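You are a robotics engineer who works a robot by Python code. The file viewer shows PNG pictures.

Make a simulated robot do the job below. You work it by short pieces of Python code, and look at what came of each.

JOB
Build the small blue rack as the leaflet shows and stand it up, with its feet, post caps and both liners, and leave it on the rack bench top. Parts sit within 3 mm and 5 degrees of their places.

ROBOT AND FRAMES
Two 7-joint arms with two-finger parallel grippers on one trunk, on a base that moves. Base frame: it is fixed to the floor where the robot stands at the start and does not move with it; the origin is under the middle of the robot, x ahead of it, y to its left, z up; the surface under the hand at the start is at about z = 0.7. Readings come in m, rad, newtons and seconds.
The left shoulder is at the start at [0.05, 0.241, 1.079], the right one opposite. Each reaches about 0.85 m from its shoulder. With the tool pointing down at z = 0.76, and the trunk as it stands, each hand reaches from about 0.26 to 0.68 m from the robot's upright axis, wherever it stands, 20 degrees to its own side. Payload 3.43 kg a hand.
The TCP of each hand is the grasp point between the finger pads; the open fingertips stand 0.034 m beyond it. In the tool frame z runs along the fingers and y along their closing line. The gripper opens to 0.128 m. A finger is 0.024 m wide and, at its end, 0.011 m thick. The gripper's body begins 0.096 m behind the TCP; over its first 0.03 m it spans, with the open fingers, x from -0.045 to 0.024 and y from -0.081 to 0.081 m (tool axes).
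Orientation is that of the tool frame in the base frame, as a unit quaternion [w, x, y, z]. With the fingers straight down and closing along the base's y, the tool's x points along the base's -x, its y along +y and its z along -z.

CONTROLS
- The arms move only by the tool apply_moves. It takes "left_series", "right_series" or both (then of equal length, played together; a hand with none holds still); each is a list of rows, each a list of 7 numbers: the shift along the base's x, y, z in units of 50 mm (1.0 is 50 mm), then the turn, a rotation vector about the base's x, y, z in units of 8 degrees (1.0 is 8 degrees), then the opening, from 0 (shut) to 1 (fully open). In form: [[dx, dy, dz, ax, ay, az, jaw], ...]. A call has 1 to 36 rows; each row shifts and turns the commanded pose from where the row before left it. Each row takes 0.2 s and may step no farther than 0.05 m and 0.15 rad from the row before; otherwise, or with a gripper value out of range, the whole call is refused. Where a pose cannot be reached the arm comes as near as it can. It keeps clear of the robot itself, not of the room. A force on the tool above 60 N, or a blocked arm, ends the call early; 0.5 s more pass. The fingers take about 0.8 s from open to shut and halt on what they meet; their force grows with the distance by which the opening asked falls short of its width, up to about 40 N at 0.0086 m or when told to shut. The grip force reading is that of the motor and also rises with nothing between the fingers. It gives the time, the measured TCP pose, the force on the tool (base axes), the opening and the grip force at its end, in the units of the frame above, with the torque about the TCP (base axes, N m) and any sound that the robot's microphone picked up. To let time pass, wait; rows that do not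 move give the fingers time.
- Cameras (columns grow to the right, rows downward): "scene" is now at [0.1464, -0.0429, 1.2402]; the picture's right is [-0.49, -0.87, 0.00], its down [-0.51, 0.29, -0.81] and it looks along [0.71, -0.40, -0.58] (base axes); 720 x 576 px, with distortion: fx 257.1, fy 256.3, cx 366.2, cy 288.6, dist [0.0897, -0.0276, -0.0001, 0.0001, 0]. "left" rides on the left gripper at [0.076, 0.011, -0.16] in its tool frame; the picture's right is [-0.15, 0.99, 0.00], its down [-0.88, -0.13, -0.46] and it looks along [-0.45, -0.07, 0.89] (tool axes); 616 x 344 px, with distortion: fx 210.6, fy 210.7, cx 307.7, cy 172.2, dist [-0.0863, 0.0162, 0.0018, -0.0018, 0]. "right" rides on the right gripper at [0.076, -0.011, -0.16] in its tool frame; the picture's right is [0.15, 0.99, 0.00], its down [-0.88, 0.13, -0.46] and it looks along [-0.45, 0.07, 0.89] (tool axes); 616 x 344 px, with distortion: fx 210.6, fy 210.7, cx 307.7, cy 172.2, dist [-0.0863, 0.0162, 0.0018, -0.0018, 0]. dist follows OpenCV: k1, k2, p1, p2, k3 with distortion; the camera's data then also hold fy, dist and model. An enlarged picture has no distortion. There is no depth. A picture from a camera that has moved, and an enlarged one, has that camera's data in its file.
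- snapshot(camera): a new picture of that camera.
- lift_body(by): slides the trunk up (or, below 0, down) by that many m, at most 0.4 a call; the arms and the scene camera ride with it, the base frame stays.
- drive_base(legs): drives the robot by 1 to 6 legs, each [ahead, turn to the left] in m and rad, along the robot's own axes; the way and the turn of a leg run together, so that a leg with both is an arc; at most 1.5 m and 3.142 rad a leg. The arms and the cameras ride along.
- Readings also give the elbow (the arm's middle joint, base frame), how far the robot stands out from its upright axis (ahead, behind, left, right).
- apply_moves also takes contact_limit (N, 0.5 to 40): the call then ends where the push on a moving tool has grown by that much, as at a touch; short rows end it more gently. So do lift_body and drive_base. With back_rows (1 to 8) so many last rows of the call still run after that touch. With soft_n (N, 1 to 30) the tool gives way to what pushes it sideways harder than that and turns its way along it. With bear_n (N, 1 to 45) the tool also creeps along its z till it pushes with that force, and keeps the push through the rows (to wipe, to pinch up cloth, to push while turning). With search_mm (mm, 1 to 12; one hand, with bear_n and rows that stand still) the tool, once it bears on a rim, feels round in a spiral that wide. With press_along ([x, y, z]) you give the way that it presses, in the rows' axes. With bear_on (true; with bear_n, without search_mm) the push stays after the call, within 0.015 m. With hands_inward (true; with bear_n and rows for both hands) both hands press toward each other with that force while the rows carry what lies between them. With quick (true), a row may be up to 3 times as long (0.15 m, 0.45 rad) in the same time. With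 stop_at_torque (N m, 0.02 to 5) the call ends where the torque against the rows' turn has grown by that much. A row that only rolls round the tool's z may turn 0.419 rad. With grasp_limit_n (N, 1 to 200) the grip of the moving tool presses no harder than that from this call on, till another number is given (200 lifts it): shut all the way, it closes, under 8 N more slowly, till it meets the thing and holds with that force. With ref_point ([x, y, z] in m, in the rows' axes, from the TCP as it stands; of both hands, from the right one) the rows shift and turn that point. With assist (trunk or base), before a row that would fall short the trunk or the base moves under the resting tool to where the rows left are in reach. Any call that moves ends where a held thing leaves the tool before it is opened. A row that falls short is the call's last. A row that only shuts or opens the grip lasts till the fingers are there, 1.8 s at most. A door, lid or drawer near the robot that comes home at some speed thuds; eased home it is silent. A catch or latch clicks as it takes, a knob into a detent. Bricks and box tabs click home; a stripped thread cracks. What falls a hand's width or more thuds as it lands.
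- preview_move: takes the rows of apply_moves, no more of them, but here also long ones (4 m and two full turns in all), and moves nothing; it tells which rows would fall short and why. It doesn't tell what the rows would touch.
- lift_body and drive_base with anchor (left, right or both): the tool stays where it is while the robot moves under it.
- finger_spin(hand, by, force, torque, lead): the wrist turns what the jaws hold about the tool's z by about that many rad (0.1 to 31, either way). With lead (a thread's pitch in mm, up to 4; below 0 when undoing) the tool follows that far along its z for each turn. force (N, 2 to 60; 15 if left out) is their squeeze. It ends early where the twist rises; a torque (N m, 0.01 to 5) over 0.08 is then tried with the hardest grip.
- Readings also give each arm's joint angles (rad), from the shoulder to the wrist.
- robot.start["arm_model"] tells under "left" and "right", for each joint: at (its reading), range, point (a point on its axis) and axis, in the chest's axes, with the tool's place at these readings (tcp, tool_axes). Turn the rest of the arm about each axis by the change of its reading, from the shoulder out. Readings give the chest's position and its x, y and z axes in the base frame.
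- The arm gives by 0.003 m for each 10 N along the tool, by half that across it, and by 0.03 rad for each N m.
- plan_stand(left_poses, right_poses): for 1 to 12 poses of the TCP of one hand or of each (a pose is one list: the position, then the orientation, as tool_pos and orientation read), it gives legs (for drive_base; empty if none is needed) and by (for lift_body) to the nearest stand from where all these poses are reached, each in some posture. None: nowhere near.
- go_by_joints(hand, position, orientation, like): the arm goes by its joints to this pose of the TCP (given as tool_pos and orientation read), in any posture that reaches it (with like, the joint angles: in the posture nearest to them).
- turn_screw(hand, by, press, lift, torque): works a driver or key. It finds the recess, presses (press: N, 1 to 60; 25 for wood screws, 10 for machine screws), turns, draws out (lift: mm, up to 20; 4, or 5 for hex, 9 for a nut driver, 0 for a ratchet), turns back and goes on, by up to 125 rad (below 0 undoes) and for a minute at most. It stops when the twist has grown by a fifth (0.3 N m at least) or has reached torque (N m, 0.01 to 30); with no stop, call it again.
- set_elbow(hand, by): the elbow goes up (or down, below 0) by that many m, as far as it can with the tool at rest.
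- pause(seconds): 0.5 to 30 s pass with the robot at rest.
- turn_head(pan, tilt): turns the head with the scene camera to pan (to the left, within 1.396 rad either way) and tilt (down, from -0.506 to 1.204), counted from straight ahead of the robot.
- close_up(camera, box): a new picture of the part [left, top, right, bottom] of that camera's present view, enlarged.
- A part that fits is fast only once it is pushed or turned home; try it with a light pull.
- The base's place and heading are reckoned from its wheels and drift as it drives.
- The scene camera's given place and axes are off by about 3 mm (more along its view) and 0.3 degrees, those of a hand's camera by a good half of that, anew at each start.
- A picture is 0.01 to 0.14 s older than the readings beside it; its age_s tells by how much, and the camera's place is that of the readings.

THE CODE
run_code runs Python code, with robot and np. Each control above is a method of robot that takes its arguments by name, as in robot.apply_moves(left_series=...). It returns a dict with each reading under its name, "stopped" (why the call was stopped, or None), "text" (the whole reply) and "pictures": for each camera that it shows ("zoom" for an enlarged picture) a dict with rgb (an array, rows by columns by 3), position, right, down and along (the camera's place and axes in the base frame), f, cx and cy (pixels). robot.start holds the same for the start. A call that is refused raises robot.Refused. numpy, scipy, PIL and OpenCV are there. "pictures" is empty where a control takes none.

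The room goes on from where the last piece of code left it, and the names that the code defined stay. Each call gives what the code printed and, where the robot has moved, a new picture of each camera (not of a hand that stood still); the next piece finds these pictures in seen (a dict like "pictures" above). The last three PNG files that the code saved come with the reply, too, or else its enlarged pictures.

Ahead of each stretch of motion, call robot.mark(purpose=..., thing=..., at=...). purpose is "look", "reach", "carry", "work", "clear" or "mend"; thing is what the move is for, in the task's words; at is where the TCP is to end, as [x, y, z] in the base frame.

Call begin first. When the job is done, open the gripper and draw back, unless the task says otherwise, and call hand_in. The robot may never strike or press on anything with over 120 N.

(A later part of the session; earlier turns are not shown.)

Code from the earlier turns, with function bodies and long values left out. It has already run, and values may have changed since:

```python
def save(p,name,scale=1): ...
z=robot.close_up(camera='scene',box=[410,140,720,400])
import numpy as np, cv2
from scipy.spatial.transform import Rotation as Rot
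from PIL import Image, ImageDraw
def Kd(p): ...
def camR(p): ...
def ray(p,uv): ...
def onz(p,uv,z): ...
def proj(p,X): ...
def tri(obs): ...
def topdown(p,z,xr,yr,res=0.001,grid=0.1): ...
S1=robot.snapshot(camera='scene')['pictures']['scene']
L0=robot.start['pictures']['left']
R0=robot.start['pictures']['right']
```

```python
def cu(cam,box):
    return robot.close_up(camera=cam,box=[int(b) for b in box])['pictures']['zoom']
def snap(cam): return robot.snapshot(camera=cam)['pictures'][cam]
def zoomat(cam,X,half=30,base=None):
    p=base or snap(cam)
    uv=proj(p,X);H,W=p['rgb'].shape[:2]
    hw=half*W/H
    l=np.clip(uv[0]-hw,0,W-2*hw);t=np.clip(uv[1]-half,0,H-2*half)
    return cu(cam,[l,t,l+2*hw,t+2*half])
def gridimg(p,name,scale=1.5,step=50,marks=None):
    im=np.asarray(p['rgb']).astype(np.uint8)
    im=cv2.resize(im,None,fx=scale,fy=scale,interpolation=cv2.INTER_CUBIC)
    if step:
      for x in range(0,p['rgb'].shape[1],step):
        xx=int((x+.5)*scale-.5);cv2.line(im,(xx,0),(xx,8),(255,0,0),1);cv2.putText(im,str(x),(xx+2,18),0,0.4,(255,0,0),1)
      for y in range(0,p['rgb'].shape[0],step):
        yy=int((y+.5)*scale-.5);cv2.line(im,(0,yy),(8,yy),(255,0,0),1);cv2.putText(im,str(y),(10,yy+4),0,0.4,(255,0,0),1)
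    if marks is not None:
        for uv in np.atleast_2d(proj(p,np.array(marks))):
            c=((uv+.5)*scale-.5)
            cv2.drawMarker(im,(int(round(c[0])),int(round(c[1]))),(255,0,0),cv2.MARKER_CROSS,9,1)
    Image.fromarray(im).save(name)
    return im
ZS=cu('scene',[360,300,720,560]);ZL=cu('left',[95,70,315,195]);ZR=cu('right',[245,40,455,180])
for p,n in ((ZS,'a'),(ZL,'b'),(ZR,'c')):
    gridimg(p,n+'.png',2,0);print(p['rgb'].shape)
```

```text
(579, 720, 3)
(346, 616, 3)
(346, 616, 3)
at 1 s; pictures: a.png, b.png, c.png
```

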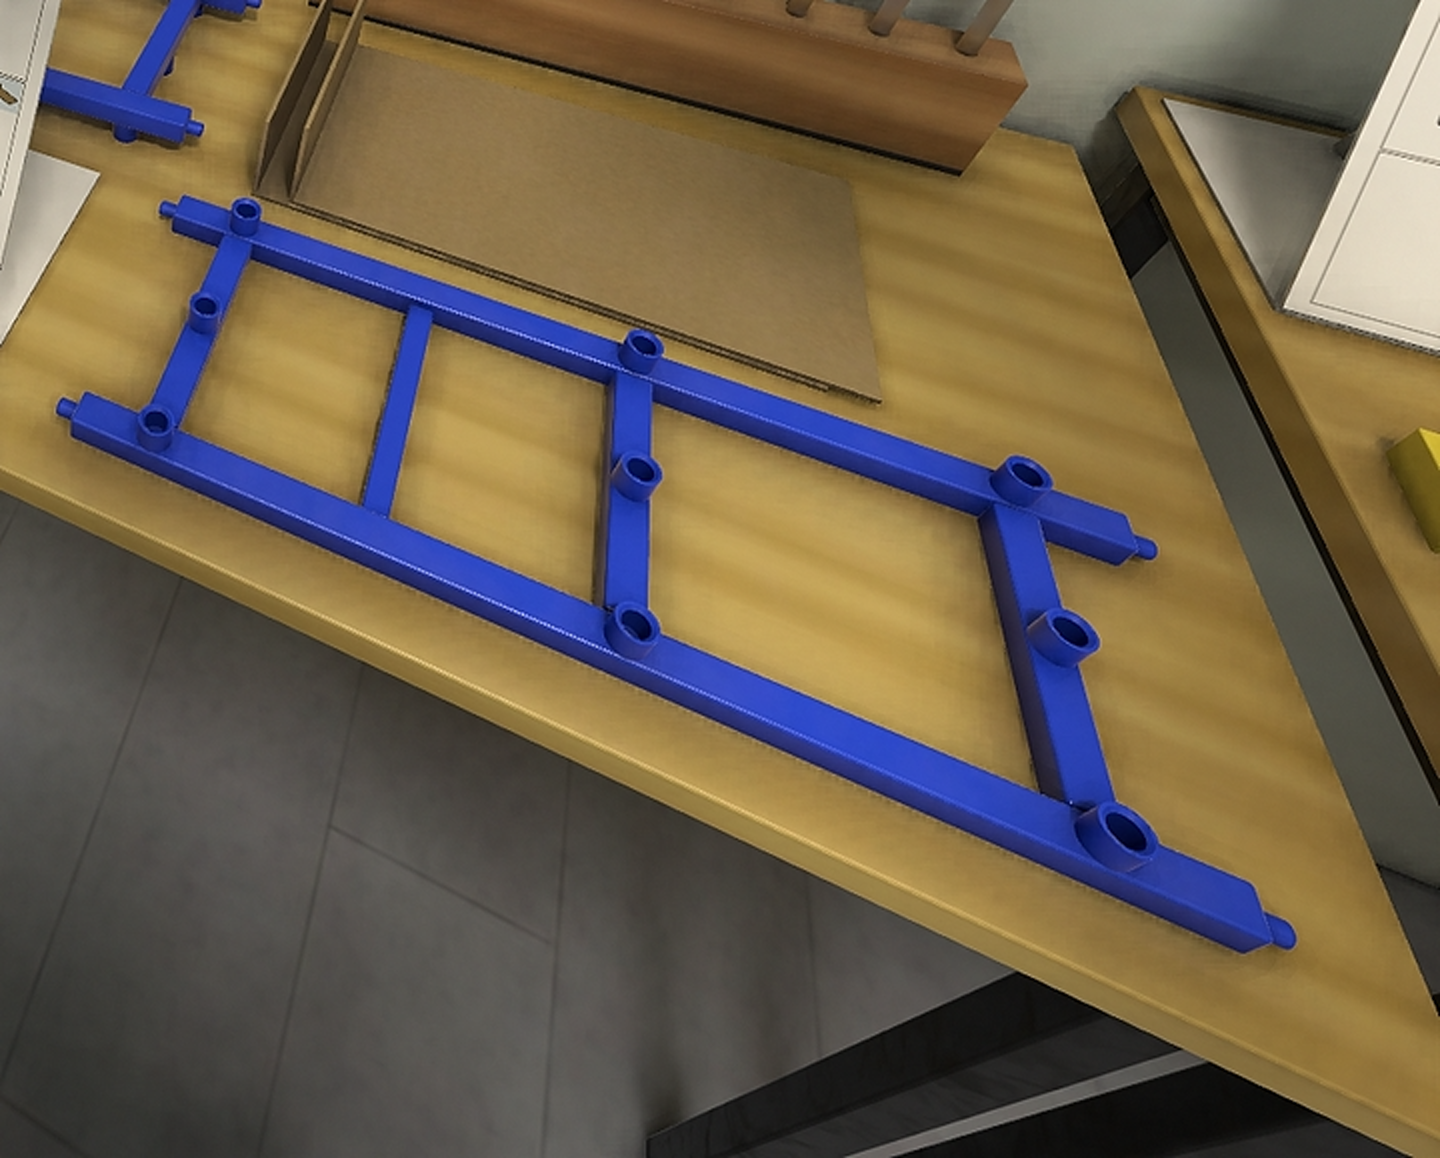

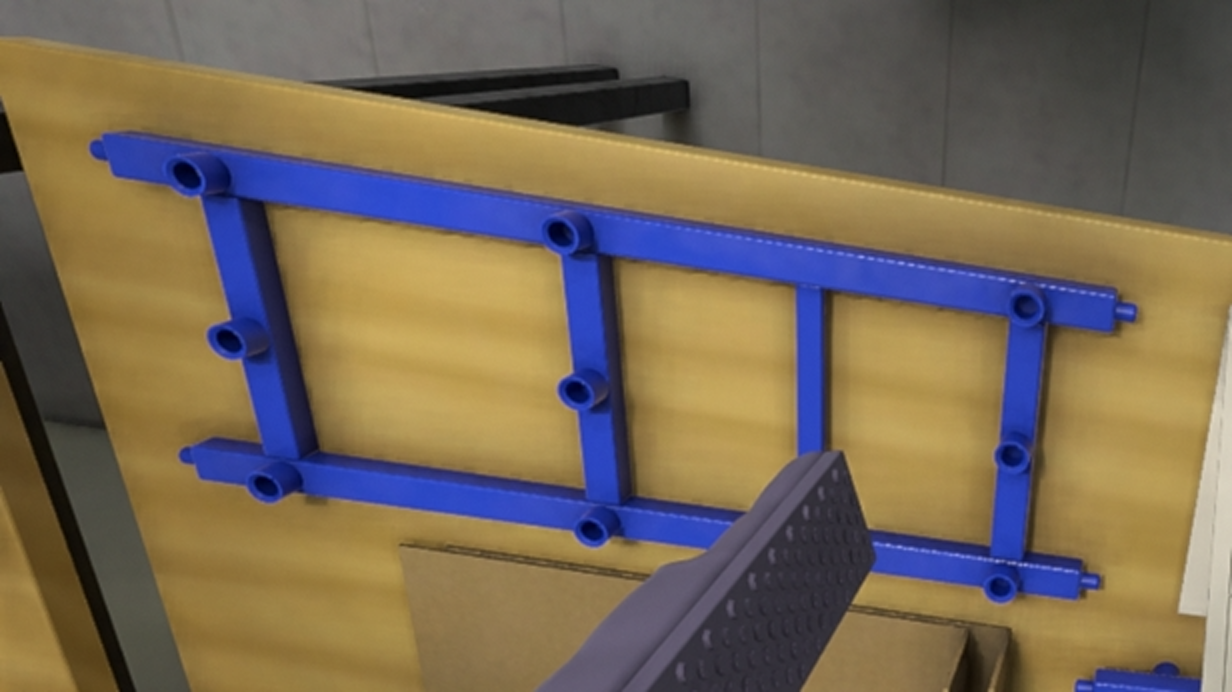

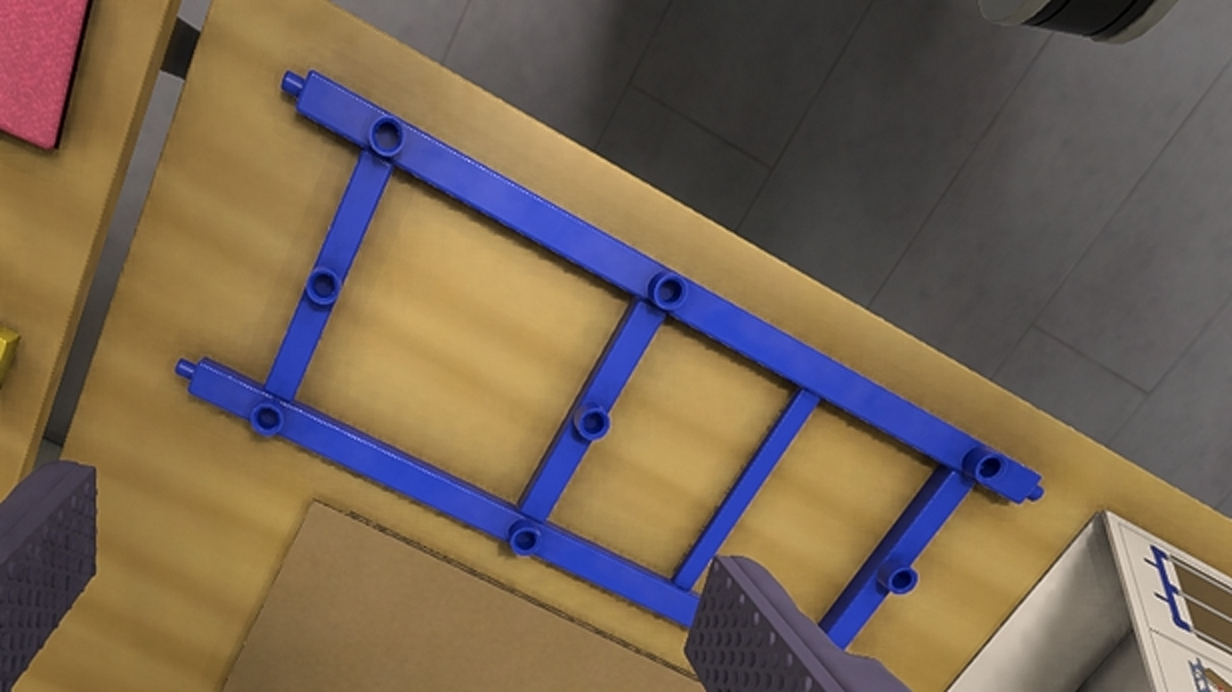

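```python
def h(uv,s=2): return (np.array(uv,float)+.5)/s-.5
oS=dict(Bn=(156,418),Bm=(204,304),Bf=(246,209),Mn=(635,621),Mm=(640,468),Mf=(643,344),Tn=(1125,829),Tm=(1072,631),Tf=(1026,472))
oL=dict(Tn=(187,175),Tm=(227,340),Tf=(266,485),Mn=(562,234),Mm=(577,392),Mf=(593,530),Bn=(1025,306),Bm=(1013,455),Bf=(1000,587))
oR=dict(Tn=(386,135),Tm=(322,287),Tf=(267,419),Mn=(669,290),Mm=(594,423),Mf=(525,540),Bn=(989,467),Bm=(902,580))
SK={}
for k in oS:
    obs=[(ZS,h(oS[k])),(ZL,h(oL[k]))]+([(ZR,h(oR[k]))] if k in oR else [])
    X,res=tri(obs);SK[k]=X
    print(k,X,res, tri(obs[1:])[0] if len(obs)>2 else '')
for a,b in (('Bn','Bm'),('Bm','Bf'),('Mn','Mm'),('Mm','Mf'),('Tn','Tm'),('Tm','Tf'),('Bn','Mn'),('Mn','Tn'),('Bm','Mm'),('Mm','Tm'),('Bf','Mf'),('Mf','Tf')):
    d=SK[b]-SK[a];print(a,b,np.linalg.norm(d).round(4),np.degrees(np.arctan2(d[1],d[0])).round(2))
# liner corner, peg tips
print('liner corner',tri([(ZS,h((880,400))),(ZL,h((400,546))),(ZR,h((316,501)))]))
print('peg Tn',tri([(ZS,h((1287,934))),(ZL,h((94,149))),(ZR,h((285,81)))]))
print('peg Tf',tri([(ZS,h((1152,550))),(ZL,h((183,455))),(ZR,h((179,366)))]))
print('peg Bn',tri([(ZS,h((60,406))),(ZL,h((1136,314))),(ZR,h((1039,493)))]))
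print('peg Bf',tri([(ZS,h((163,208))),(ZL,h((1099,583)))]))
print('leaflet corner',tri([(ZS,h((99,173))),(ZL,h((1179,612)))]))
```

```text
Bn [ 0.4723 -0.0066  0.7327] [0.0048 0.0045 0.0023] [ 0.4715 -0.0048  0.7256]
Bm [ 0.5506 -0.0305  0.7314] [0.0041 0.0038 0.0019] [ 0.5507 -0.0291  0.7253]
Bf [ 0.6226 -0.053   0.7414] [0.0027 0.0027] 
Mn [ 0.4033 -0.2252  0.7328] [0.0051 0.0036 0.003 ] [ 0.4013 -0.2261  0.7269]
Mm [ 0.4809 -0.2497  0.7331] [0.0041 0.0029 0.0023] [ 0.4799 -0.2508  0.7286]
Mf [ 0.5596 -0.2749  0.7311] [0.0043 0.0029 0.0024] [ 0.5591 -0.2761  0.7264]
Tn [ 0.3506 -0.3916  0.7338] [0.0052 0.0035 0.003 ] [ 0.3481 -0.3942  0.7288]
Tm [ 0.4284 -0.417   0.7334] [0.0044 0.0034 0.0022] [ 0.4268 -0.4194  0.7295]
Tf [ 0.5067 -0.4411  0.7331] [0.005  0.0033 0.0028] [ 0.5055 -0.4439  0.7285]
Bn Bm 0.0819 -16.93
Bm Bf 0.076 -17.42
Mn Mm 0.0815 -17.54
Mm Mf 0.0826 -17.73
Tn Tm 0.0818 -18.06
Tm Tf 0.0819 -17.08
Bn Mn 0.2292 -107.53
Mn Tn 0.1746 -107.55
Bm Mm 0.2301 -107.63
Mm Tm 0.1753 -107.43
Bf Mf 0.2308 -105.85
Mf Tf 0.1744 -107.66
liner corner (array([ 0.5612, -0.409 ,  0.7064]), array([0.0037, 0.0023, 0.0022]))
peg Tn (array([ 0.3324, -0.4484,  0.7126]), array([0.0047, 0.0035, 0.0024]))
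peg Tf (array([ 0.4879, -0.4984,  0.7114]), array([0.0042, 0.0026, 0.0024]))
peg Bn (array([0.4886, 0.0465, 0.709 ]), array([0.004 , 0.0039, 0.0017]))
peg Bf (array([ 0.6441, -0.0024,  0.7106]), array([0.0033, 0.0033]))
leaflet corner (array([0.6722, 0.0423, 0.7082]), array([0.0031, 0.0031]))
at 1 s; pictures: none, as the robot has not moved
```

```python
TH=np.radians(-17.55)
def Rz(a): return Rot.from_rotvec([0,0,a]).as_matrix()
RB=Rz(TH)
def toB(X): return np.asarray(X)@RB
def frB(X): return np.asarray(X)@RB.T
ZH=cu('scene',[410,140,720,400])
gridimg(ZH,'a.png',2,0)
ZF=cu('scene',[283,318,353,375]);gridimg(ZF,'b.png',2,0)
ZG=cu('scene',[215,215,395,390])
z=cu('right',[400,190,560,290]);gridimg(z,'c.png',2,0)
```

```text
at 1 s; pictures: a.png, b.png, c.png
```

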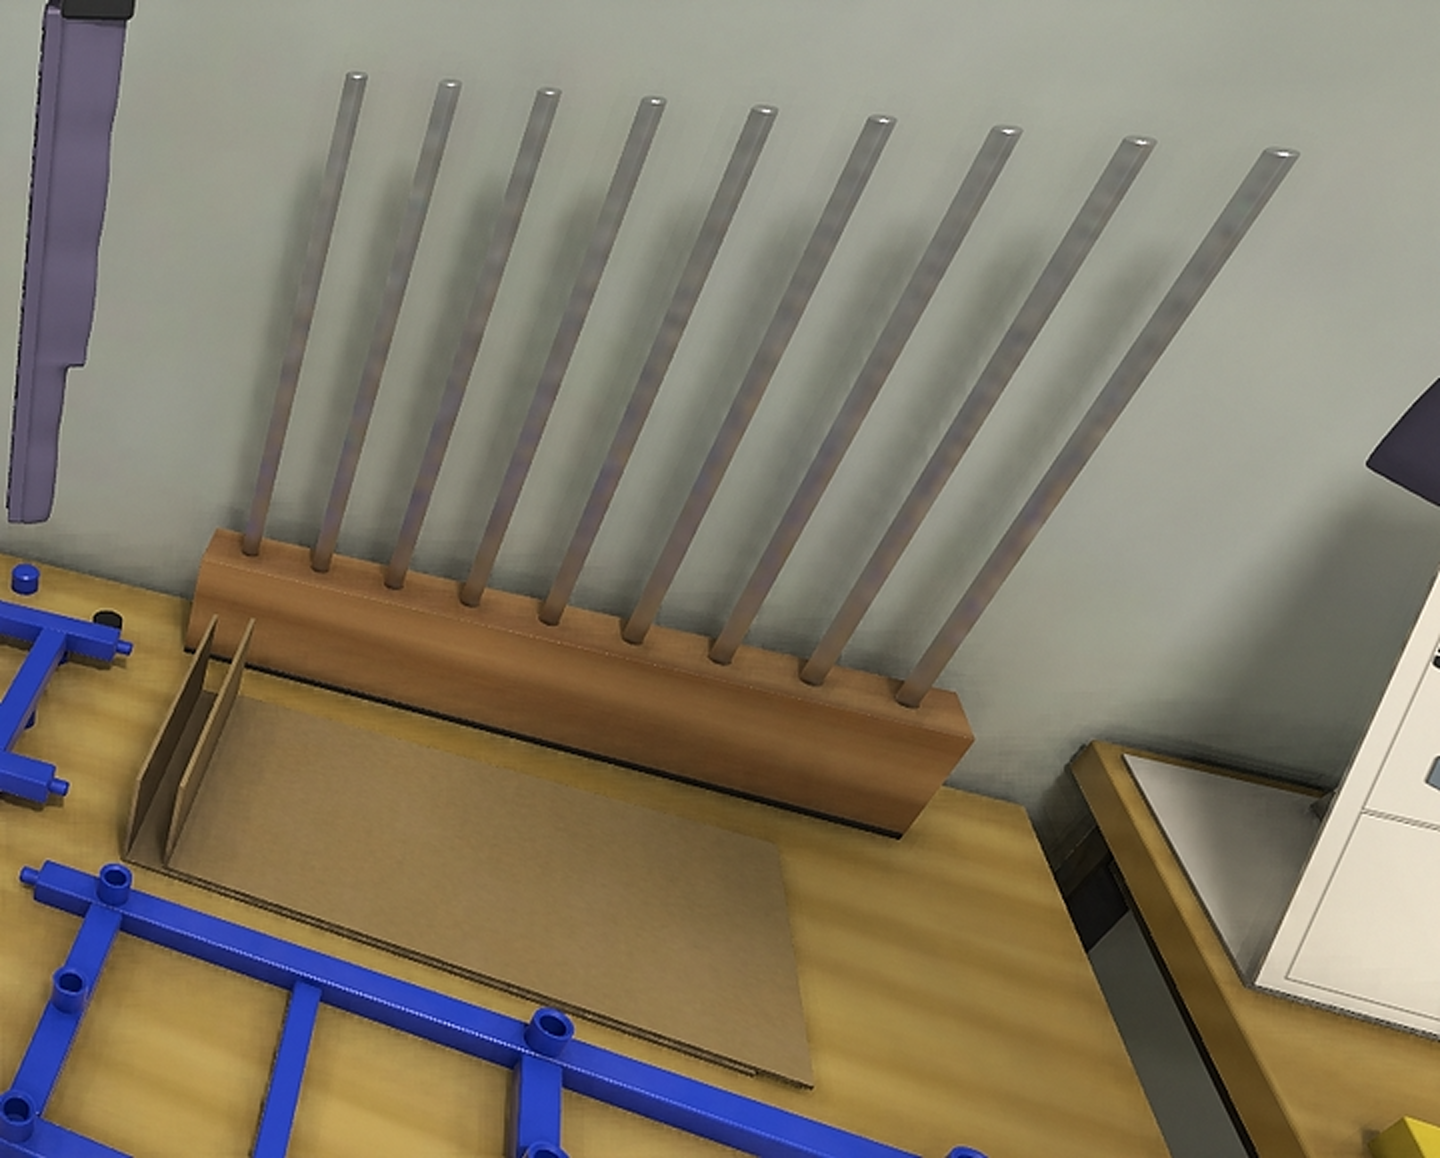

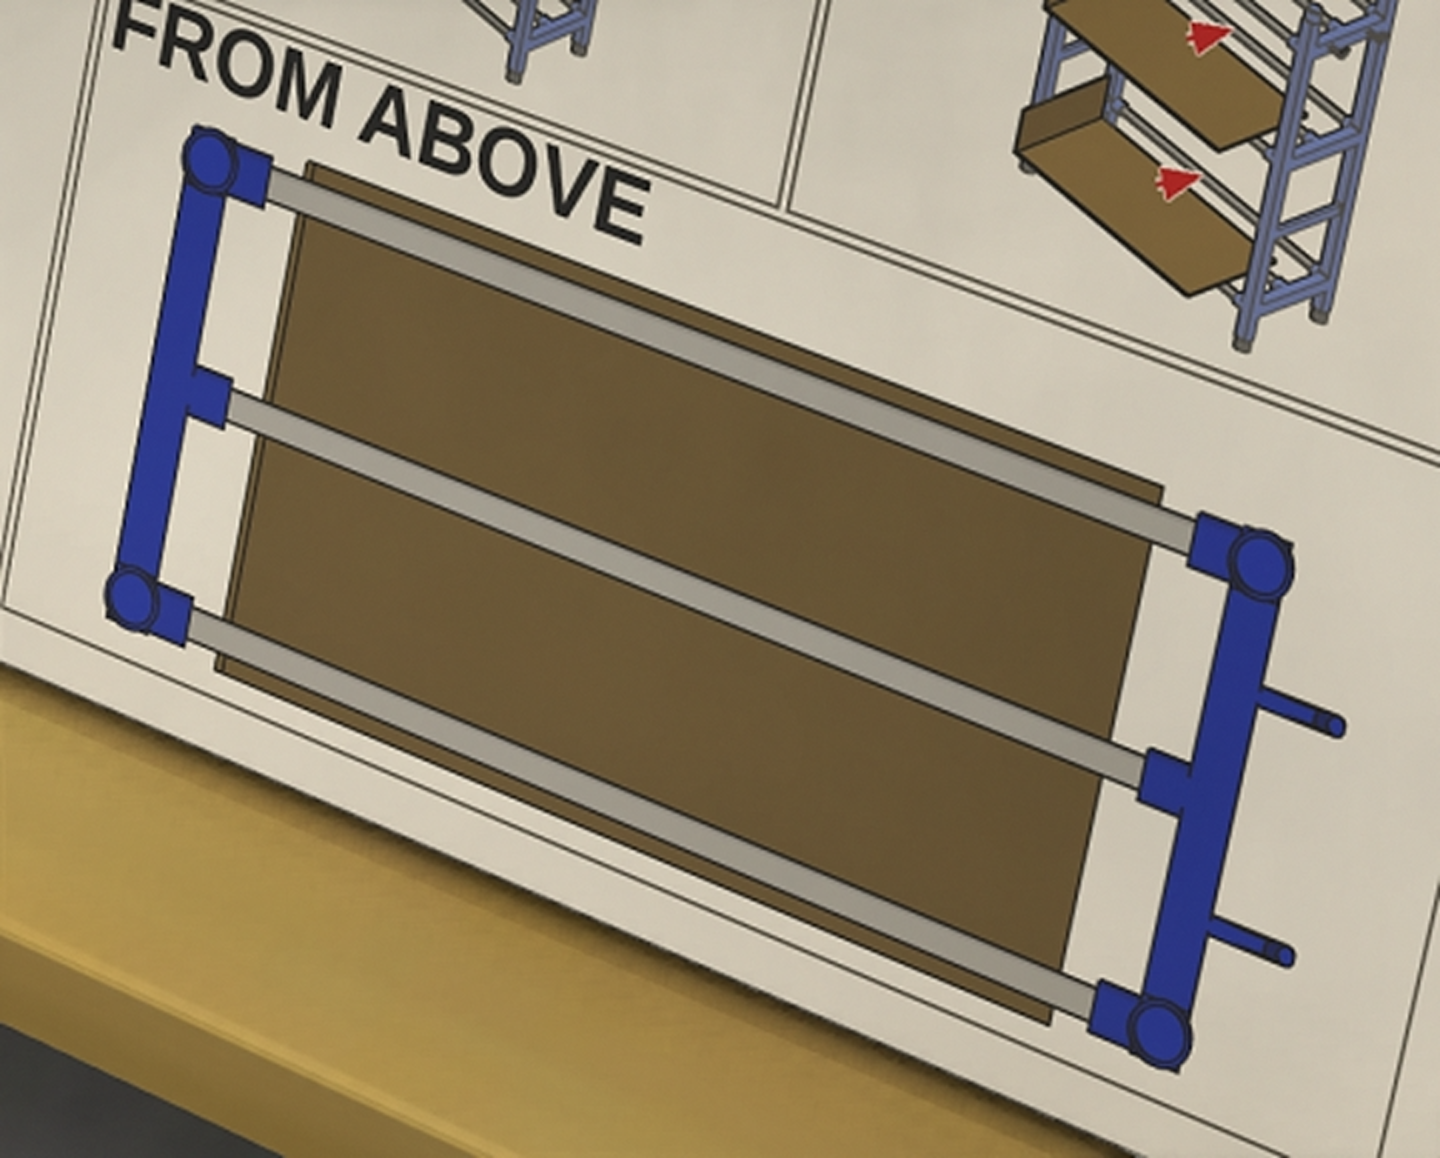

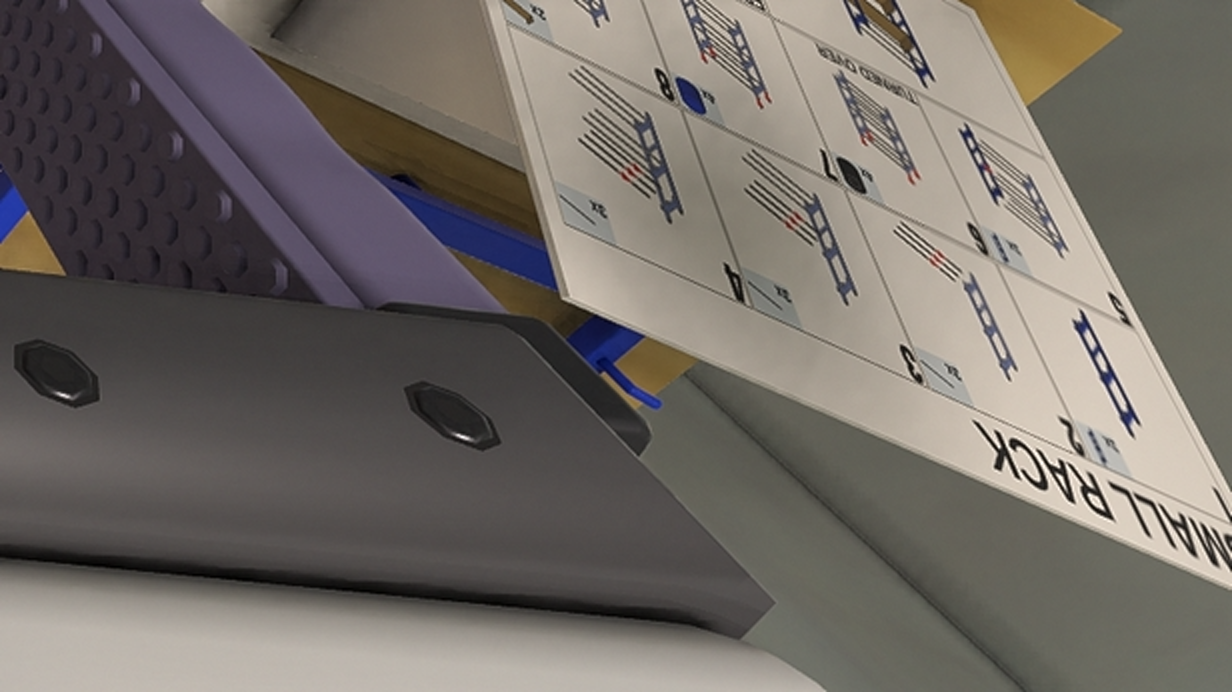

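```python
def onU(p,uv,U):
    v=toB(ray(p,uv));o=toB(p['position']);t=(U-o[0])/v[0];return o+v*t
print('holder bottom front',toB(onz(ZH,h((185,653)),0.703)),toB(onz(ZH,h((901,838)),0.703)))
U0=0.897
print('holder top front',onU(ZH,h((203,557)),U0),onU(ZH,h((974,739)),U0))
zt=onU(ZH,h((974,739)),U0)[2]
print('holder top back',toB(onz(ZH,h((216,529)),zt)),toB(onz(ZH,h((955,692)),zt)))
bots=[(251,551),(320,567),(394,583),(470,600),(549,620),(633,638),(720,658),(812,679),(907,701)]
tops=[(357,76),(450,84),(549,92),(654,101),(765,110),(882,120),(1007,131),(1140,141),(1282,153)]
for b,t in zip(bots,tops):
    B=toB(onz(ZH,h(b),zt));print(B,onU(ZH,h(t),B[0]))
print('bench back right corner',toB(onz(ZH,h((1026,806)),0.703)))
print('liner',[toB(onz(ZH,h(q),0.706)) for q in ((813,1085),(779,843),(165,862),(123,858))])
print('lips',onU(ZH,h((180,787)),0.657),onU(ZH,h((138,773)),0.657))
# leaflet
print('leaflet',toB(onz(ZG,(515,550),0.703)),toB(onz(ZG,(91,368),0.703)))
X,res=tri([(ZG,(608,131)),(z,h((563,298)))]);print('leaflet top right',toB(X),res)
# top view homography: posts centres
src=np.float32([(210,161),(1261,565),(1160,1033),(132,599)])
Lr=0.385
dst=np.float32([(0,0.164),(Lr,0.164),(Lr,0),(0,0)])
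Hm=cv2.getPerspectiveTransform(src,dst)
f=lambda q: cv2.perspectiveTransform(np.float32([[q]]),Hm)[0,0]
for n,q in dict(l1=(309,160),l2=(1164,488),l3=(1050,1025),l4=(215,669),lipin=(315,163),sA=(273,156),sA2=(264,209),sB=(1199,512),sB2=(1188,564),rodA=(271,165),rodA2=(265,199),fa1=(167,300),fa2=(205,312),hook=(1345,728)).items(): print(n,f(q))
```

```text
holder bottom front [0.8908 0.159  0.703 ] [ 0.8962 -0.2954  0.703 ]
holder top front [0.897  0.1607 0.7854] [ 0.897  -0.2951  0.785 ]
holder top back [0.9413 0.1614 0.785 ] [ 0.9462 -0.295   0.785 ]
[0.9213 0.1312 0.785 ] [0.9213 0.1327 1.1015]
[0.9211 0.0822 0.785 ] [0.9211 0.0833 1.1015]
[0.9225 0.032  0.785 ] [0.9225 0.0335 1.1015]
[ 0.9231 -0.0176  0.785 ] [ 0.9231 -0.0166  1.1015]
[ 0.9208 -0.067   0.785 ] [ 0.9208 -0.0662  1.1022]
[ 0.9224 -0.1172  0.785 ] [ 0.9224 -0.1161  1.1019]
[ 0.9225 -0.1669  0.785 ] [ 0.9225 -0.1661  1.1018]
[ 0.9226 -0.2171  0.785 ] [ 0.9226 -0.2158  1.1024]
[ 0.9225 -0.2665  0.785 ] [ 0.9225 -0.2656  1.1025]
bench back right corner [ 0.9666 -0.374   0.703 ]
liner [array([ 0.6632, -0.22  ,  0.706 ]), array([ 0.8533, -0.2241,  0.706 ]), array([0.669 , 0.1163, 0.706 ]), array([0.6609, 0.1405, 0.706 ])]
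lips [0.657  0.1158 0.7794] [0.657  0.1403 0.7803]
leaflet [0.4463 0.2401 0.703 ] [0.4412 0.6551 0.703 ]
leaflet top right [0.5933 0.2425 0.9628] [0.0002 0.0002]
l1 [0.0364 0.1774]
l2 [0.3493 0.1767]
l3 [ 0.3493 -0.0127]
l4 [ 0.0358 -0.0123]
lipin [0.0388 0.1771]
sA [0.023 0.174]
sA2 [0.0232 0.1546]
sB [0.362  0.1733]
sB2 [0.362  0.1553]
rodA [0.0228 0.1707]
rodA2 [0.0229 0.1582]
fa1 [-0.0068  0.11  ]
fa2 [0.0082 0.111 ]
hook [0.422  0.1225]
at 1 s; pictures: none, as the robot has not moved
```

```python
from scipy.optimize import least_squares
AM=robot.start['arm_model']
def rodr(a,t):
    K=np.array([[0,-a[2],a[1]],[a[2],0,-a[0]],[-a[1],a[0],0]]);return np.eye(3)+np.sin(t)*K+(1-np.cos(t))*K@K
MOD={}
for s in ('left','right'):
    m=AM[s];ax=np.array(m['axis']);ax/=np.linalg.norm(ax,axis=1)[:,None]
    MOD[s]=dict(q0=np.array(m['at']),ax=ax,pt=np.array(m['point']),tcp=np.array(m['tcp']),R=np.array(m['tool_axes']).T,rng=np.array(m['range']))
def fk(s,q,full=False):
    m=MOD[s];R=np.eye(3);t=np.zeros(3);P=[];A=[]
    for i in range(7):
        P.append(R@m['pt'][i]+t);A.append(R@m['ax'][i])
        Ri=rodr(m['ax'][i],q[i]-m['q0'][i]);ti=m['pt'][i]-Ri@m['pt'][i]
        t=R@ti+t;R=R@Ri
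    p=R@m['tcp']+t;Rt=R@m['R']
    return (p,Rt,np.array(P),np.array(A)) if full else (p,Rt)
def ik(s,p,R,q,iters=60,cen=0.0):
    q=np.array(q,float);rng=MOD[s]['rng'];mid=rng.mean(1);hw=(rng[:,1]-rng[:,0])/2
    for it in range(iters):
        pp,RR,P,A=fk(s,q,True)
        e=np.r_[p-pp,0.3*Rot.from_matrix(R@RR.T).as_rotvec()]
        J=np.vstack([np.cross(A,pp-P).T,0.3*A.T])
        free=np.ones(7,bool)
        for k in range(3):
            Jf=J*free;Ji=Jf.T@np.linalg.inv(Jf@Jf.T+1e-5*np.eye(6));dq=Ji@e
            if cen and it<iters-8:
                g=-((q-mid)/hw)**5*cen*free;dq+=g-Ji@(Jf@g)
            bad=((q+dq<rng[:,0])|(q+dq>rng[:,1]))&free&((q<=rng[:,0]+1e-6)|(q>=rng[:,1]-1e-6))
            if not bad.any():break
            free&=~bad
        n=np.abs(dq).max()
        if n>0.3:dq*=0.3/n
        q=np.clip(q+dq,rng[:,0],rng[:,1])
        if not cen and np.linalg.norm(e)<1e-5:break
    pp,RR=fk(s,q)
    return q,np.linalg.norm(np.r_[p-pp,0.3*Rot.from_matrix(R@RR.T).as_rotvec()])
def margin(s,q):
    r=MOD[s]['rng'];return np.minimum(q-r[:,0],r[:,1]-q)
def toolR(yaw,tilt,camtop=True):
    """bench axes; yaw: heading of fingers (deg, left +), tilt: deg below level; camtop: camera above / on far side"""
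    a=np.radians(yaw);t=np.radians(tilt)
    z=np.array([np.cos(a)*np.cos(t),np.sin(a)*np.cos(t),-np.sin(t)])
    x=np.array([np.cos(a)*np.sin(t),np.sin(a)*np.sin(t),np.cos(t)])
    if not camtop:x=-x
    return np.c_[x,np.cross(z,x),z]
def chestT(U,V,hd,zc): return np.array([U,V,zc]),Rz(np.radians(hd))
def sols(s,pB,RBt,stand,n=12,seed=0):
    c,Rc=chestT(*stand);p=Rc.T@(np.array(pB)-c);R=Rc.T@RBt
    rs=np.random.RandomState(seed);out=[];rng=MOD[s]['rng']
    for i in range(n):
        q,e=ik(s,p,R,rs.uniform(rng[:,0]*0.8,rng[:,1]*0.8),50,0.3)
        if e<2e-3 and not any(np.abs(q-o[0]).max()<0.3 for o in out):
            out.append((q,margin(s,q).min(),Rc@fk(s,q,True)[2][3]+c))
    return sorted(out,key=lambda o:-o[1])
for s in ('left','right'):
    P=MOD[s]['pt'];print(s,np.linalg.norm(P[3]-P[1]),np.linalg.norm(P[5]-P[3]),np.linalg.norm(MOD[s]['tcp']-P[5]))
    for q4 in (0.035,0.3,1,2,2.51):
        q=MOD[s]['q0'].copy();q[3]=q4;P=fk(s,q,True)[2];print(q4,np.linalg.norm(P[5]-P[1]).round(3),end='; ')
    print()
    print(fk(s,np.zeros(7),True))
```

```text
left 0.31063930852356725 0.3006845855709933 0.236
0.035 0.611; 0.3 0.609; 1 0.554; 2 0.363; 2.51 0.228; 
(array([ 0.05  ,  0.2411, -0.846 ]), array([[-1.    ,  0.0001,  0.0001],
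       [ 0.0001,  1.    , -0.0001],
       [-0.0001, -0.0001, -1.    ]]), array([[ 0.05  ,  0.1767,  0.    ],
       [ 0.05  ,  0.2411,  0.    ],
       [ 0.0501,  0.2411, -0.093 ],
       [ 0.07  ,  0.241 , -0.31  ],
       [ 0.05  ,  0.2411, -0.406 ],
       [ 0.05  ,  0.2411, -0.61  ],
       [ 0.05  ,  0.2411, -0.665 ]]), array([[ 0.    , -1.    ,  0.    ],
       [ 1.    ,  0.    ,  0.0001],
       [-0.    ,  0.0001,  1.    ],
       [-0.0001, -1.    ,  0.0001],
       [ 0.    ,  0.0001,  1.    ],
       [-0.    , -1.    ,  0.0001],
       [-0.0001,  0.0001,  1.    ]]))
right 0.31059790726918945 0.3006355434741541 0.2360000847457475
0.035 0.611; 0.3 0.609; 1 0.554; 2 0.363; 2.51 0.228; 
(array([ 0.0501, -0.2412, -0.8459]), array([[-1.    , -0.0001, -0.0002],
       [-0.0001,  1.    ,  0.0001],
       [ 0.0002,  0.0001, -1.    ]]), array([[ 0.05  , -0.1768,  0.    ],
       [ 0.05  , -0.2412,  0.    ],
       [ 0.05  , -0.2412, -0.093 ],
       [ 0.07  , -0.2412, -0.31  ],
       [ 0.0501, -0.2412, -0.4059],
       [ 0.05  , -0.2413, -0.6099],
       [ 0.05  , -0.2413, -0.6649]]), array([[ 0.    , -1.    ,  0.    ],
       [-1.    ,  0.    ,  0.    ],
       [-0.    ,  0.    , -1.    ],
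       [ 0.0001, -1.    , -0.0001],
       [-0.0001,  0.    , -1.    ],
       [ 0.0001, -1.    , -0.    ],
       [-0.0002,  0.0001, -1.    ]]))
at 1 s; pictures: none, as the robot has not moved
```

```python
def show(s,pB,Rt,stand,n=8,k=2):
    o=sols(s,pB,Rt,stand,n)
    print(s,np.round(pB,3),'->',len(o))
    for q,m,e in o[:k]: print('     q',q.round(2),'m %.2f'%m,'elb',e.round(2))
st=(0.18,0.03,0,1.18)
for V,yaw in ((-0.267,0),(-0.167,0)): show('right',[0.915,V,1.07],toolR(yaw,40),st)
for U in (0.468,0.632): 
    show('right',[U,-0.27,1.08],toolR(45,40),st)
for V,yaw in ((-0.117,-25),(0.13,-10)): show('left',[0.915,V,1.07],toolR(yaw,40),st)
for V in (-0.04,0.135):
  for U in (0.468,0.632): 
    show('left',[U,V,1.08],toolR(-55,40),st)
show('left',[0.76,0.45,0.725],toolR(0,90),(0.18,0.03,0,1.1))
show('left',[0.76,0.45,0.725],toolR(0,90,False),(0.18,0.03,0,1.1))
show('left',[0.51,-0.04,1.13],toolR(0,90),st)
show('left',[0.51,-0.04,1.13],toolR(0,90,False),st)
```

```text
right [ 0.915 -0.267  1.07 ] -> 4
     q [ 1.66  0.75 -1.59  1.3   1.09 -0.91 -2.42] m 0.59 elb [ 0.47 -0.41  1.2 ]
     q [ 1.15 -0.29  0.63  1.3  -0.4  -1.38  2.64] m 0.11 elb [ 0.51 -0.13  1.07]
right [ 0.915 -0.167  1.07 ] -> 3
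     q [ 1.65  0.56 -1.56  1.31  0.96 -1.03 -2.22] m 0.79 elb [ 0.5  -0.36  1.2 ]
     q [ 1.06 -0.38  0.38  1.31 -0.43 -1.37  2.89] m 0.02 elb [ 0.49 -0.1   1.05]
right [ 0.468 -0.27   1.08 ] -> 0
right [ 0.632 -0.27   1.08 ] -> 5
     q [-0.05  1.4   0.34  2.11 -1.33  1.06 -0.3 ] m 0.40 elb [ 0.25 -0.52  1.13]
     q [ 1.62  1.62 -1.44  2.11 -1.2   0.9  -0.37] m 0.40 elb [ 0.23 -0.52  1.18]
left [ 0.915 -0.117  1.07 ] -> 2
     q [ 1.66 -0.38 -1.65  0.32 -1.72  0.78  0.38] m 0.02 elb [0.51 0.14 1.2 ]
     q [ 1.63 -0.38 -1.47  0.32  1.23 -0.81 -2.78] m 0.02 elb [0.51 0.14 1.2 ]
left [0.915 0.13  1.07 ] -> 4
     q [ 1.74  0.39 -1.73  1.24 -2.03  0.89  0.9 ] m 0.79 elb [0.52 0.37 1.23]
     q [ 1.67  0.39 -1.6   1.24  1.03 -0.96 -2.28] m 0.72 elb [0.52 0.37 1.21]
left [ 0.468 -0.04   1.08 ] -> 0
left [ 0.632 -0.04   1.08 ] -> 3
     q [ 1.84  0.52 -1.68  2.08  1.17 -0.8  -2.28] m 0.44 elb [0.5  0.41 1.25]
     q [ 2.56  0.14 -2.43  2.08  0.24 -0.12 -0.83] m 0.13 elb [0.41 0.3  1.43]
left [0.468 0.135 1.08 ] -> 0
left [0.632 0.135 1.08 ] -> 6
     q [ 1.7   1.13 -1.52  2.24 -1.59  0.81  0.22] m 0.28 elb [0.38 0.54 1.2 ]
     q [ 1.13  1.02 -0.87  2.24 -1.71  1.1   0.19] m 0.28 elb [0.39 0.53 1.12]
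left [0.76  0.45  0.725] -> 3
     q [ 1.34  0.71 -1.64  0.81 -1.54  1.29  0.1 ] m 0.72 elb [0.47 0.46 1.04]
     q [ 1.18 -0.06  1.24  0.81 -1.08 -1.51  2.44] m 0.34 elb [0.52 0.27 0.99]
left [0.76  0.45  0.725] -> 3
     q [ 1.01  0.61 -0.75  0.81  0.93 -1.57  0.01] m 0.44 elb [0.46 0.44 0.97]
     q [ 1.21 -0.07  1.3   0.81 -1.14 -1.49 -0.71] m 0.33 elb [0.52 0.27 0.99]
left [ 0.51 -0.04  1.13] -> 2
     q [ 2.23  0.02 -1.65  1.58 -0.91  1.52  1.51] m 0.43 elb [0.48 0.26 1.37]
     q [ 2.08  0.02 -1.49  1.58  2.09 -1.65 -1.55] m 0.36 elb [0.5  0.26 1.33]
left [ 0.51 -0.04  1.13] -> 2
     q [ 2.2   0.03 -1.61  1.58 -0.94  1.55 -1.61] m 0.43 elb [0.48 0.26 1.36]
     q [ 2.1   0.03 -1.51  1.58  2.1  -1.63  1.59] m 0.37 elb [0.5  0.26 1.34]
at 1 s; pictures: none, as the robot has not moved
```

```python
def swd(s,p,R,st):
    c,Rc=chestT(*st);sh=c+Rc@np.array([0.05,0.241*(1 if s=='left' else -1),0]);w=np.array(p)-0.236*R[:,2]
    return np.linalg.norm(w-sh),np.linalg.norm((w-c)[:2])
for st in ((0.10,0.0,0,1.12),(0.10,-0.05,0,1.2),(0.08,0.0,0,1.15)):
  print('stand',st)
  for tilt in (15,30):
    zz=1.05
    print(' tilt',tilt,'pick R',[round(swd('right',[0.912,V,zz],toolR(y,tilt),st)[0],3) for V,y in((-0.267,0),(-0.167,5))],'pick L',[round(swd('left',[0.912,V,zz],toolR(y,tilt),st)[0],3) for V,y in((-0.117,-25),(0.13,-8))])
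    for s,V,yaws in (('right',-0.27,(45,60,75)),('left',-0.04,(-45,-60,-75,-90)),('left',0.135,(-45,-60,-75,-90))):
        out=[]
        for y in yaws:
            o=sols(s,[0.468,V,zz],toolR(y,tilt),st,6)
            out.append((y,np.round(swd(s,[0.468,V,zz],toolR(y,tilt),st),2).tolist(),round(o[0][1],2) if o else None))
        print('   ',s,V,out)
r=robot.preview_move(right_series=[[0,0,-4,0,0,0,1]])
print(r)
```

```text
stand (0.1, 0.0, 0, 1.12)
 tilt 15 pick R [np.float64(0.535), np.float64(0.538)] pick L [np.float64(0.614), np.float64(0.542)]
    right -0.27 [(45, [0.25, 0.48], np.float64(0.07)), (60, [0.3, 0.53], np.float64(0.28)), (75, [0.36, 0.58], np.float64(0.5))]
    left -0.04 [(-45, [0.2, 0.24], None), (-60, [0.22, 0.3], None), (-75, [0.27, 0.36], np.float64(0.14)), (-90, [0.32, 0.41], np.float64(0.35))]
    left 0.135 [(-45, [0.17, 0.36], None), (-60, [0.22, 0.42], None), (-75, [0.28, 0.47], np.float64(0.2)), (-90, [0.34, 0.52], np.float64(0.42))]
 tilt 30 pick R [np.float64(0.56), np.float64(0.563)] pick L [np.float64(0.639), np.float64(0.568)]
    right -0.27 [(45, [0.25, 0.47], np.float64(0.08)), (60, [0.3, 0.52], np.float64(0.27)), (75, [0.35, 0.56], np.float64(0.47))]
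    left -0.04 [(-45, [0.23, 0.25], np.float64(0.0)), (-60, [0.24, 0.3], np.float64(0.06)), (-75, [0.28, 0.35], np.float64(0.2)), (-90, [0.33, 0.4], np.float64(0.38))]
    left 0.135 [(-45, [0.18, 0.36], None), (-60, [0.23, 0.41], np.float64(0.02)), (-75, [0.28, 0.46], np.float64(0.21)), (-90, [0.34, 0.5], np.float64(0.41))]
stand (0.1, -0.05, 0, 1.2)
 tilt 15 pick R [np.float64(0.542), np.float64(0.552)] pick L [np.float64(0.601), np.float64(0.544)]
    right -0.27 [(45, [0.23, 0.43], np.float64(0.01)), (60, [0.28, 0.49], np.float64(0.21)), (75, [0.34, 0.54], np.float64(0.41))]
    left -0.04 [(-45, [0.19, 0.27], None), (-60, [0.23, 0.33], np.float64(0.0)), (-75, [0.27, 0.39], np.float64(0.17)), (-90, [0.33, 0.44], np.float64(0.38))]
    left 0.135 [(-45, [0.21, 0.4], None), (-60, [0.26, 0.46], np.float64(0.13)), (-75, [0.32, 0.51], np.float64(0.34)), (-90, [0.37, 0.55], np.float64(0.55))]
 tilt 30 pick R [np.float64(0.559), np.float64(0.569)] pick L [np.float64(0.619), np.float64(0.561)]
    right -0.27 [(45, [0.22, 0.43], None), (60, [0.27, 0.48], np.float64(0.15)), (75, [0.32, 0.52], np.float64(0.34))]
    left -0.04 [(-45, [0.2, 0.27], None), (-60, [0.22, 0.32], np.float64(0.0)), (-75, [0.27, 0.38], np.float64(0.15)), (-90, [0.32, 0.43], np.float64(0.35))]
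    left 0.135 [(-45, [0.2, 0.4], None), (-60, [0.25, 0.45], np.float64(0.08)), (-75, [0.3, 0.5], np.float64(0.27)), (-90, [0.35, 0.54], np.float64(0.47))]
stand (0.08, 0.0, 0, 1.15)
 tilt 15 pick R [np.float64(0.556), np.float64(0.559)] pick L [np.float64(0.633), np.float64(0.563)]
    right -0.27 [(45, [0.26, 0.49], np.float64(0.13)), (60, [0.32, 0.54], np.float64(0.34)), (75, [0.38, 0.59], np.float64(0.57))]
    left -0.04 [(-45, [0.22, 0.26], None), (-60, [0.24, 0.32], np.float64(0.06)), (-75, [0.29, 0.38], np.float64(0.22)), (-90, [0.34, 0.43], np.float64(0.44))]
    left 0.135 [(-45, [0.19, 0.37], None), (-60, [0.25, 0.43], np.float64(0.07)), (-75, [0.3, 0.48], np.float64(0.28)), (-90, [0.36, 0.53], np.float64(0.51))]
 tilt 30 pick R [np.float64(0.578), np.float64(0.581)] pick L [np.float64(0.656), np.float64(0.586)]
    right -0.27 [(45, [0.26, 0.48], np.float64(0.12)), (60, [0.31, 0.53], np.float64(0.32)), (75, [0.36, 0.58], np.float64(0.52))]
    left -0.04 [(-45, [0.24, 0.26], np.float64(0.04)), (-60, [0.26, 0.32], np.float64(0.11)), (-75, [0.3, 0.37], np.float64(0.26)), (-90, [0.35, 0.42], np.float64(0.45))]
    left 0.135 [(-45, [0.2, 0.37], None), (-60, [0.25, 0.42], np.float64(0.07)), (-75, [0.3, 0.47], np.float64(0.27)), (-90, [0.35, 0.52], np.float64(0.47))]
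{'stopped': None, 'text': 'every row is in reach', 'every row is in reach': '', 'pictures': {}}
at 1 s; pictures: scene
```

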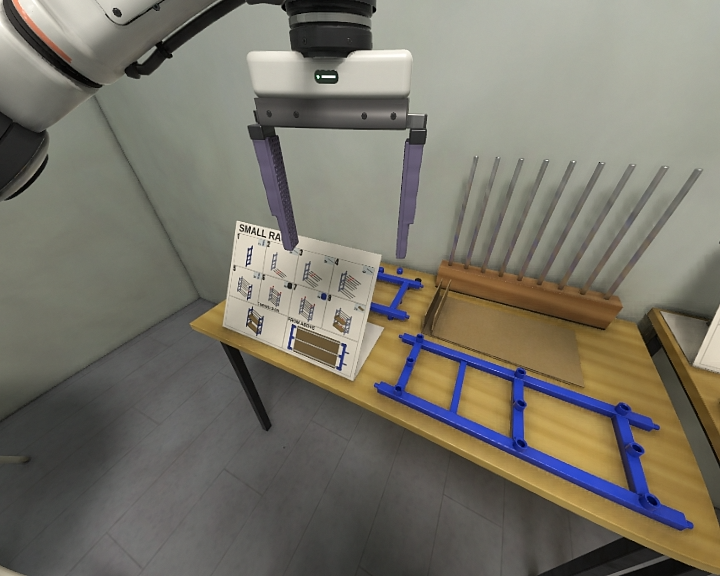

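```python
from scipy.spatial.transform import Slerp
tB=np.zeros(3)
def toB(X): return (np.asarray(X)-tB)@RB
def frB(X): return np.asarray(X)@RB.T+tB
def onU(p,uv,U):
    v=ray(p,uv)@RB;o=toB(p['position']);t=(U-o[0])/v[0];return o+v*t
def onV(p,uv,V):
    v=ray(p,uv)@RB;o=toB(p['position']);t=(V-o[1])/v[1];return o+v*t
ST={k:v for k,v in robot.start.items() if k not in('pictures','arm_model')}
JAW={'left':1.0,'right':1.0}
def upd(r):
    for k,v in r.items():
        if k!='pictures':ST[k]=v
    return r
def q2R(q): return Rot.from_quat([q[1],q[2],q[3],q[0]]).as_matrix()
def R2q(R):
    q=Rot.from_matrix(R).as_quat();return [q[3],q[0],q[1],q[2]]
def pose(s): return toB(ST[s+'_tool_pos']),RB.T@q2R(ST[s+'_orientation'])
def jw(w): return float(np.clip(w/0.128,0,1))
def rinterp(Ra,Rb,t): return Rot.from_rotvec(t*Rot.from_matrix(Rb@Ra.T).as_rotvec()).as_matrix()@Ra
def dense(s,wps,v=0.042,w=0.125,start=None):
    """wps: dicts p,R,j(jaw 0..1),r(blend m),v,w"""
    p,R=start or pose(s);j=JAW[s];N=[dict(p=p,R=R,j=j)]
    for a in wps:
        b=dict(a);b['p']=np.array(a.get('p',N[-1]['p']),float);b.setdefault('R',N[-1]['R']);b.setdefault('j',N[-1]['j']);N.append(b)
    def at(i,t):
        a,b=N[i],N[i+1];return a['p']+(b['p']-a['p'])*t,rinterp(a['R'],b['R'],t),a['j']+(b['j']-a['j'])*t
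    Ls=[max(np.linalg.norm(N[i+1]['p']-N[i]['p']),0.3*Rot.from_matrix(N[i+1]['R']@N[i]['R'].T).magnitude(),1e-6) for i in range(len(N)-1)]
    out=[];t0=0
    for i in range(len(N)-1):
        vv=N[i+1].get('v',v);ww=N[i+1].get('w',w)
        r=N[i+1].get('r',0.04) if i<len(N)-2 else 0
        t1=1-min(r/Ls[i],0.5)
        for t in np.linspace(t0,t1,30): out.append(at(i,t)+(vv,ww))
        if i<len(N)-2:
            t0=min(r/Ls[i+1],0.5);v2=N[i+2].get('v',v);w2=N[i+2].get('w',w)
            for u in np.linspace(0,1,16)[1:-1]:
                A=at(i,t1+(1-t1)*u);B=at(i+1,t0*u)
                out.append((A[0]*(1-u)+B[0]*u,rinterp(A[1],B[1],u),A[2]*(1-u)+B[2]*u,vv*(1-u)+v2*u,ww*(1-u)+w2*u))
    T=[0]
    for a,b in zip(out[:-1],out[1:]):
        T.append(T[-1]+max(np.linalg.norm(b[0]-a[0])/b[3],Rot.from_matrix(b[1]@a[1].T).magnitude()/b[4],abs(b[2]-a[2])/0.25,1e-9))
    return out,np.array(T)
def sample(out,T,n):
    k=np.arange(n)+.5;vel=np.minimum(1,np.minimum(k,n-k)/1.6);c=np.cumsum(vel);c=c/c[-1]*T[-1]
    res=[]
    for t in c:
        i=min(np.searchsorted(T,t,side='right')-1,len(T)-2);u=np.clip((t-T[i])/(T[i+1]-T[i]),0,1);a,b=out[i],out[i+1]
        res.append((a[0]*(1-u)+b[0]*u,rinterp(a[1],b[1],u),a[2]*(1-u)+b[2]*u))
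    return res
def nrows(T): return max(1,int(np.ceil(T[-1]+1.65))) if T[-1]>0.3 else 1
def torows(s,poses,start=None):
    p,R=start or pose(s);rows=[]
    for q,Q,j in poses:
        rows.append([float(x) for x in np.r_[RB@(q-p)/0.05,np.degrees(RB@Rot.from_matrix(Q@R.T).as_rotvec())/8,np.clip(j,0,1)]]);p,R=q,Q
    return rows
def plan(left=None,right=None,v=0.042,w=0.125):
    D={s:dense(s,wp,v,w) for s,wp in (('left',left),('right',right)) if wp}
    n=max(nrows(T) for o,T in D.values())
    P={s:sample(o,T,n) for s,(o,T) in D.items()}
    return {s+'_series':torows(s,P[s]) for s in P},P
def rep(r=None,sides=('left','right')):
    if r is not None:
        extra=[l for l in r['text'].split('\n') if not any(l.startswith(k) for k in('time_s','left_','right_','trunk travel','robot x','stands out','chest ','head pan'))]
        print('t=%.1f'%ST['time_s'],'stopped:',r.get('stopped'),extra,'chest z %.3f'%ST['chest position'][2])
    for s in sides:
        p,R=pose(s)
        print(' ',s,'p',p.round(4),'z',R[:,2].round(3),'y',R[:,1].round(3),'F',(np.array(ST[s+'_ft_force'])@RB).round(1),'M',(np.array(ST[s+'_ft_torque'])@RB).round(2),'w',ST[s+'_gripper_width'],'gf',ST[s+'_finger_force'],'\n      q',np.round(ST[s+'_joint angles'],2),'elb',toB(ST[s+'_elbow']).round(2))
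def prev(left=None,right=None,**kw):
    rows,P=plan(left,right,**kw);n=len(next(iter(rows.values())))
    if n>36:
        k=int(np.ceil(n/36));rows={s+'_series':torows(s,P[s][k-1::k]+[P[s][-1]][:n%k]) for s in P}
    t=robot.preview_move(**rows)['text'];print(n,'rows:',t);return t.startswith('every row')
def send(rows,quiet=False,**kw):
    n=len(next(iter(rows.values())));k=int(np.ceil(n/36));m=int(np.ceil(n/k))
    for i in range(0,n,m):
        r=upd(robot.apply_moves(**{a:b[i:i+m] for a,b in rows.items()},**kw))
        if r.get('stopped'):break
    for a,b in rows.items():JAW[a[:-7]]=b[-1][6]
    if not quiet:rep(r,[a[:-7] for a in rows])
    return r
def mv(left=None,right=None,v=0.042,w=0.125,quiet=False,**kw):
    rows,P=plan(left,right,v,w);return send(rows,quiet,**kw)
def grip(s,width,n=1,**kw): return send({s+'_series':[[0,0,0,0,0,0,jw(width)]]*n},**kw)
def mark(purpose,thing,pB): robot.mark(purpose=purpose,thing=thing,at=[float(x) for x in frB(pB)])
rep()
print({k:toB(v).round(4) for k,v in SK.items()})
g=np.array([0.492,-0.094,0.80]);Rg=toolR(0,90,False)
wp=[dict(p=g+[0,-0.01,0.10],R=Rg,j=jw(0.05),r=0.08),dict(p=g)]
if prev(right=wp):
    mark('reach','first side frame',[0.492,-0.094,0.737]);r=mv(right=wp)
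```

```text
left p [0.3861 0.2108 1.1185] z [ 0.  0. -1.] y [-0.302  0.953  0.   ] F [-0.4 -0.   0.7] M [0.   0.02 0.01] w 0.1282 gf 0.1 
      q [ 2.05  0.34 -1.34  1.38 -1.16  2.01 -1.96] elb [0.2  0.41 1.22]
  right p [ 0.5277 -0.2229  1.1432] z [ 0.  0. -1.] y [-0.3    0.954  0.   ] F [0.4 0.2 0. ] M [-0.02 -0.03 -0.02] w 0.128 gf 0.0 
      q [-0.4   2.4   0.68  1.31  2.29 -1.83  0.29] elb [ 0.28 -0.37  1.29]
{'Bn': array([0.4523, 0.1361, 0.7327]), 'Bm': array([0.5342, 0.137 , 0.7314]), 'Bf': array([0.6096, 0.1372, 0.7414]), 'Mn': array([ 0.4524, -0.0931,  0.7328]), 'Mm': array([ 0.5339, -0.0931,  0.7331]), 'Mf': array([ 0.6164, -0.0933,  0.7311]), 'Tn': array([ 0.4524, -0.2677,  0.7338]), 'Tm': array([ 0.5342, -0.2684,  0.7334]), 'Tf': array([ 0.6161, -0.2677,  0.7331])}
11 rows: every row is in reach
t=4.2 stopped: None ["right joints allow a turn about the tool's z of: [1.745, -4.189]"] chest z 1.079
  right p [ 0.4929 -0.095   0.8018] z [-0.004 -0.001 -1.   ] y [-0.001  1.    -0.001] F [-0.7  0.7 -0.3] M [-0.02 -0.04 -0.01] w 0.0501 gf 0.1 
      q [-0.99  2.49  0.64  1.87  1.93 -0.95  1.19] elb [ 0.38 -0.32  1.2 ]
at 4 s; pictures: scene, right
```

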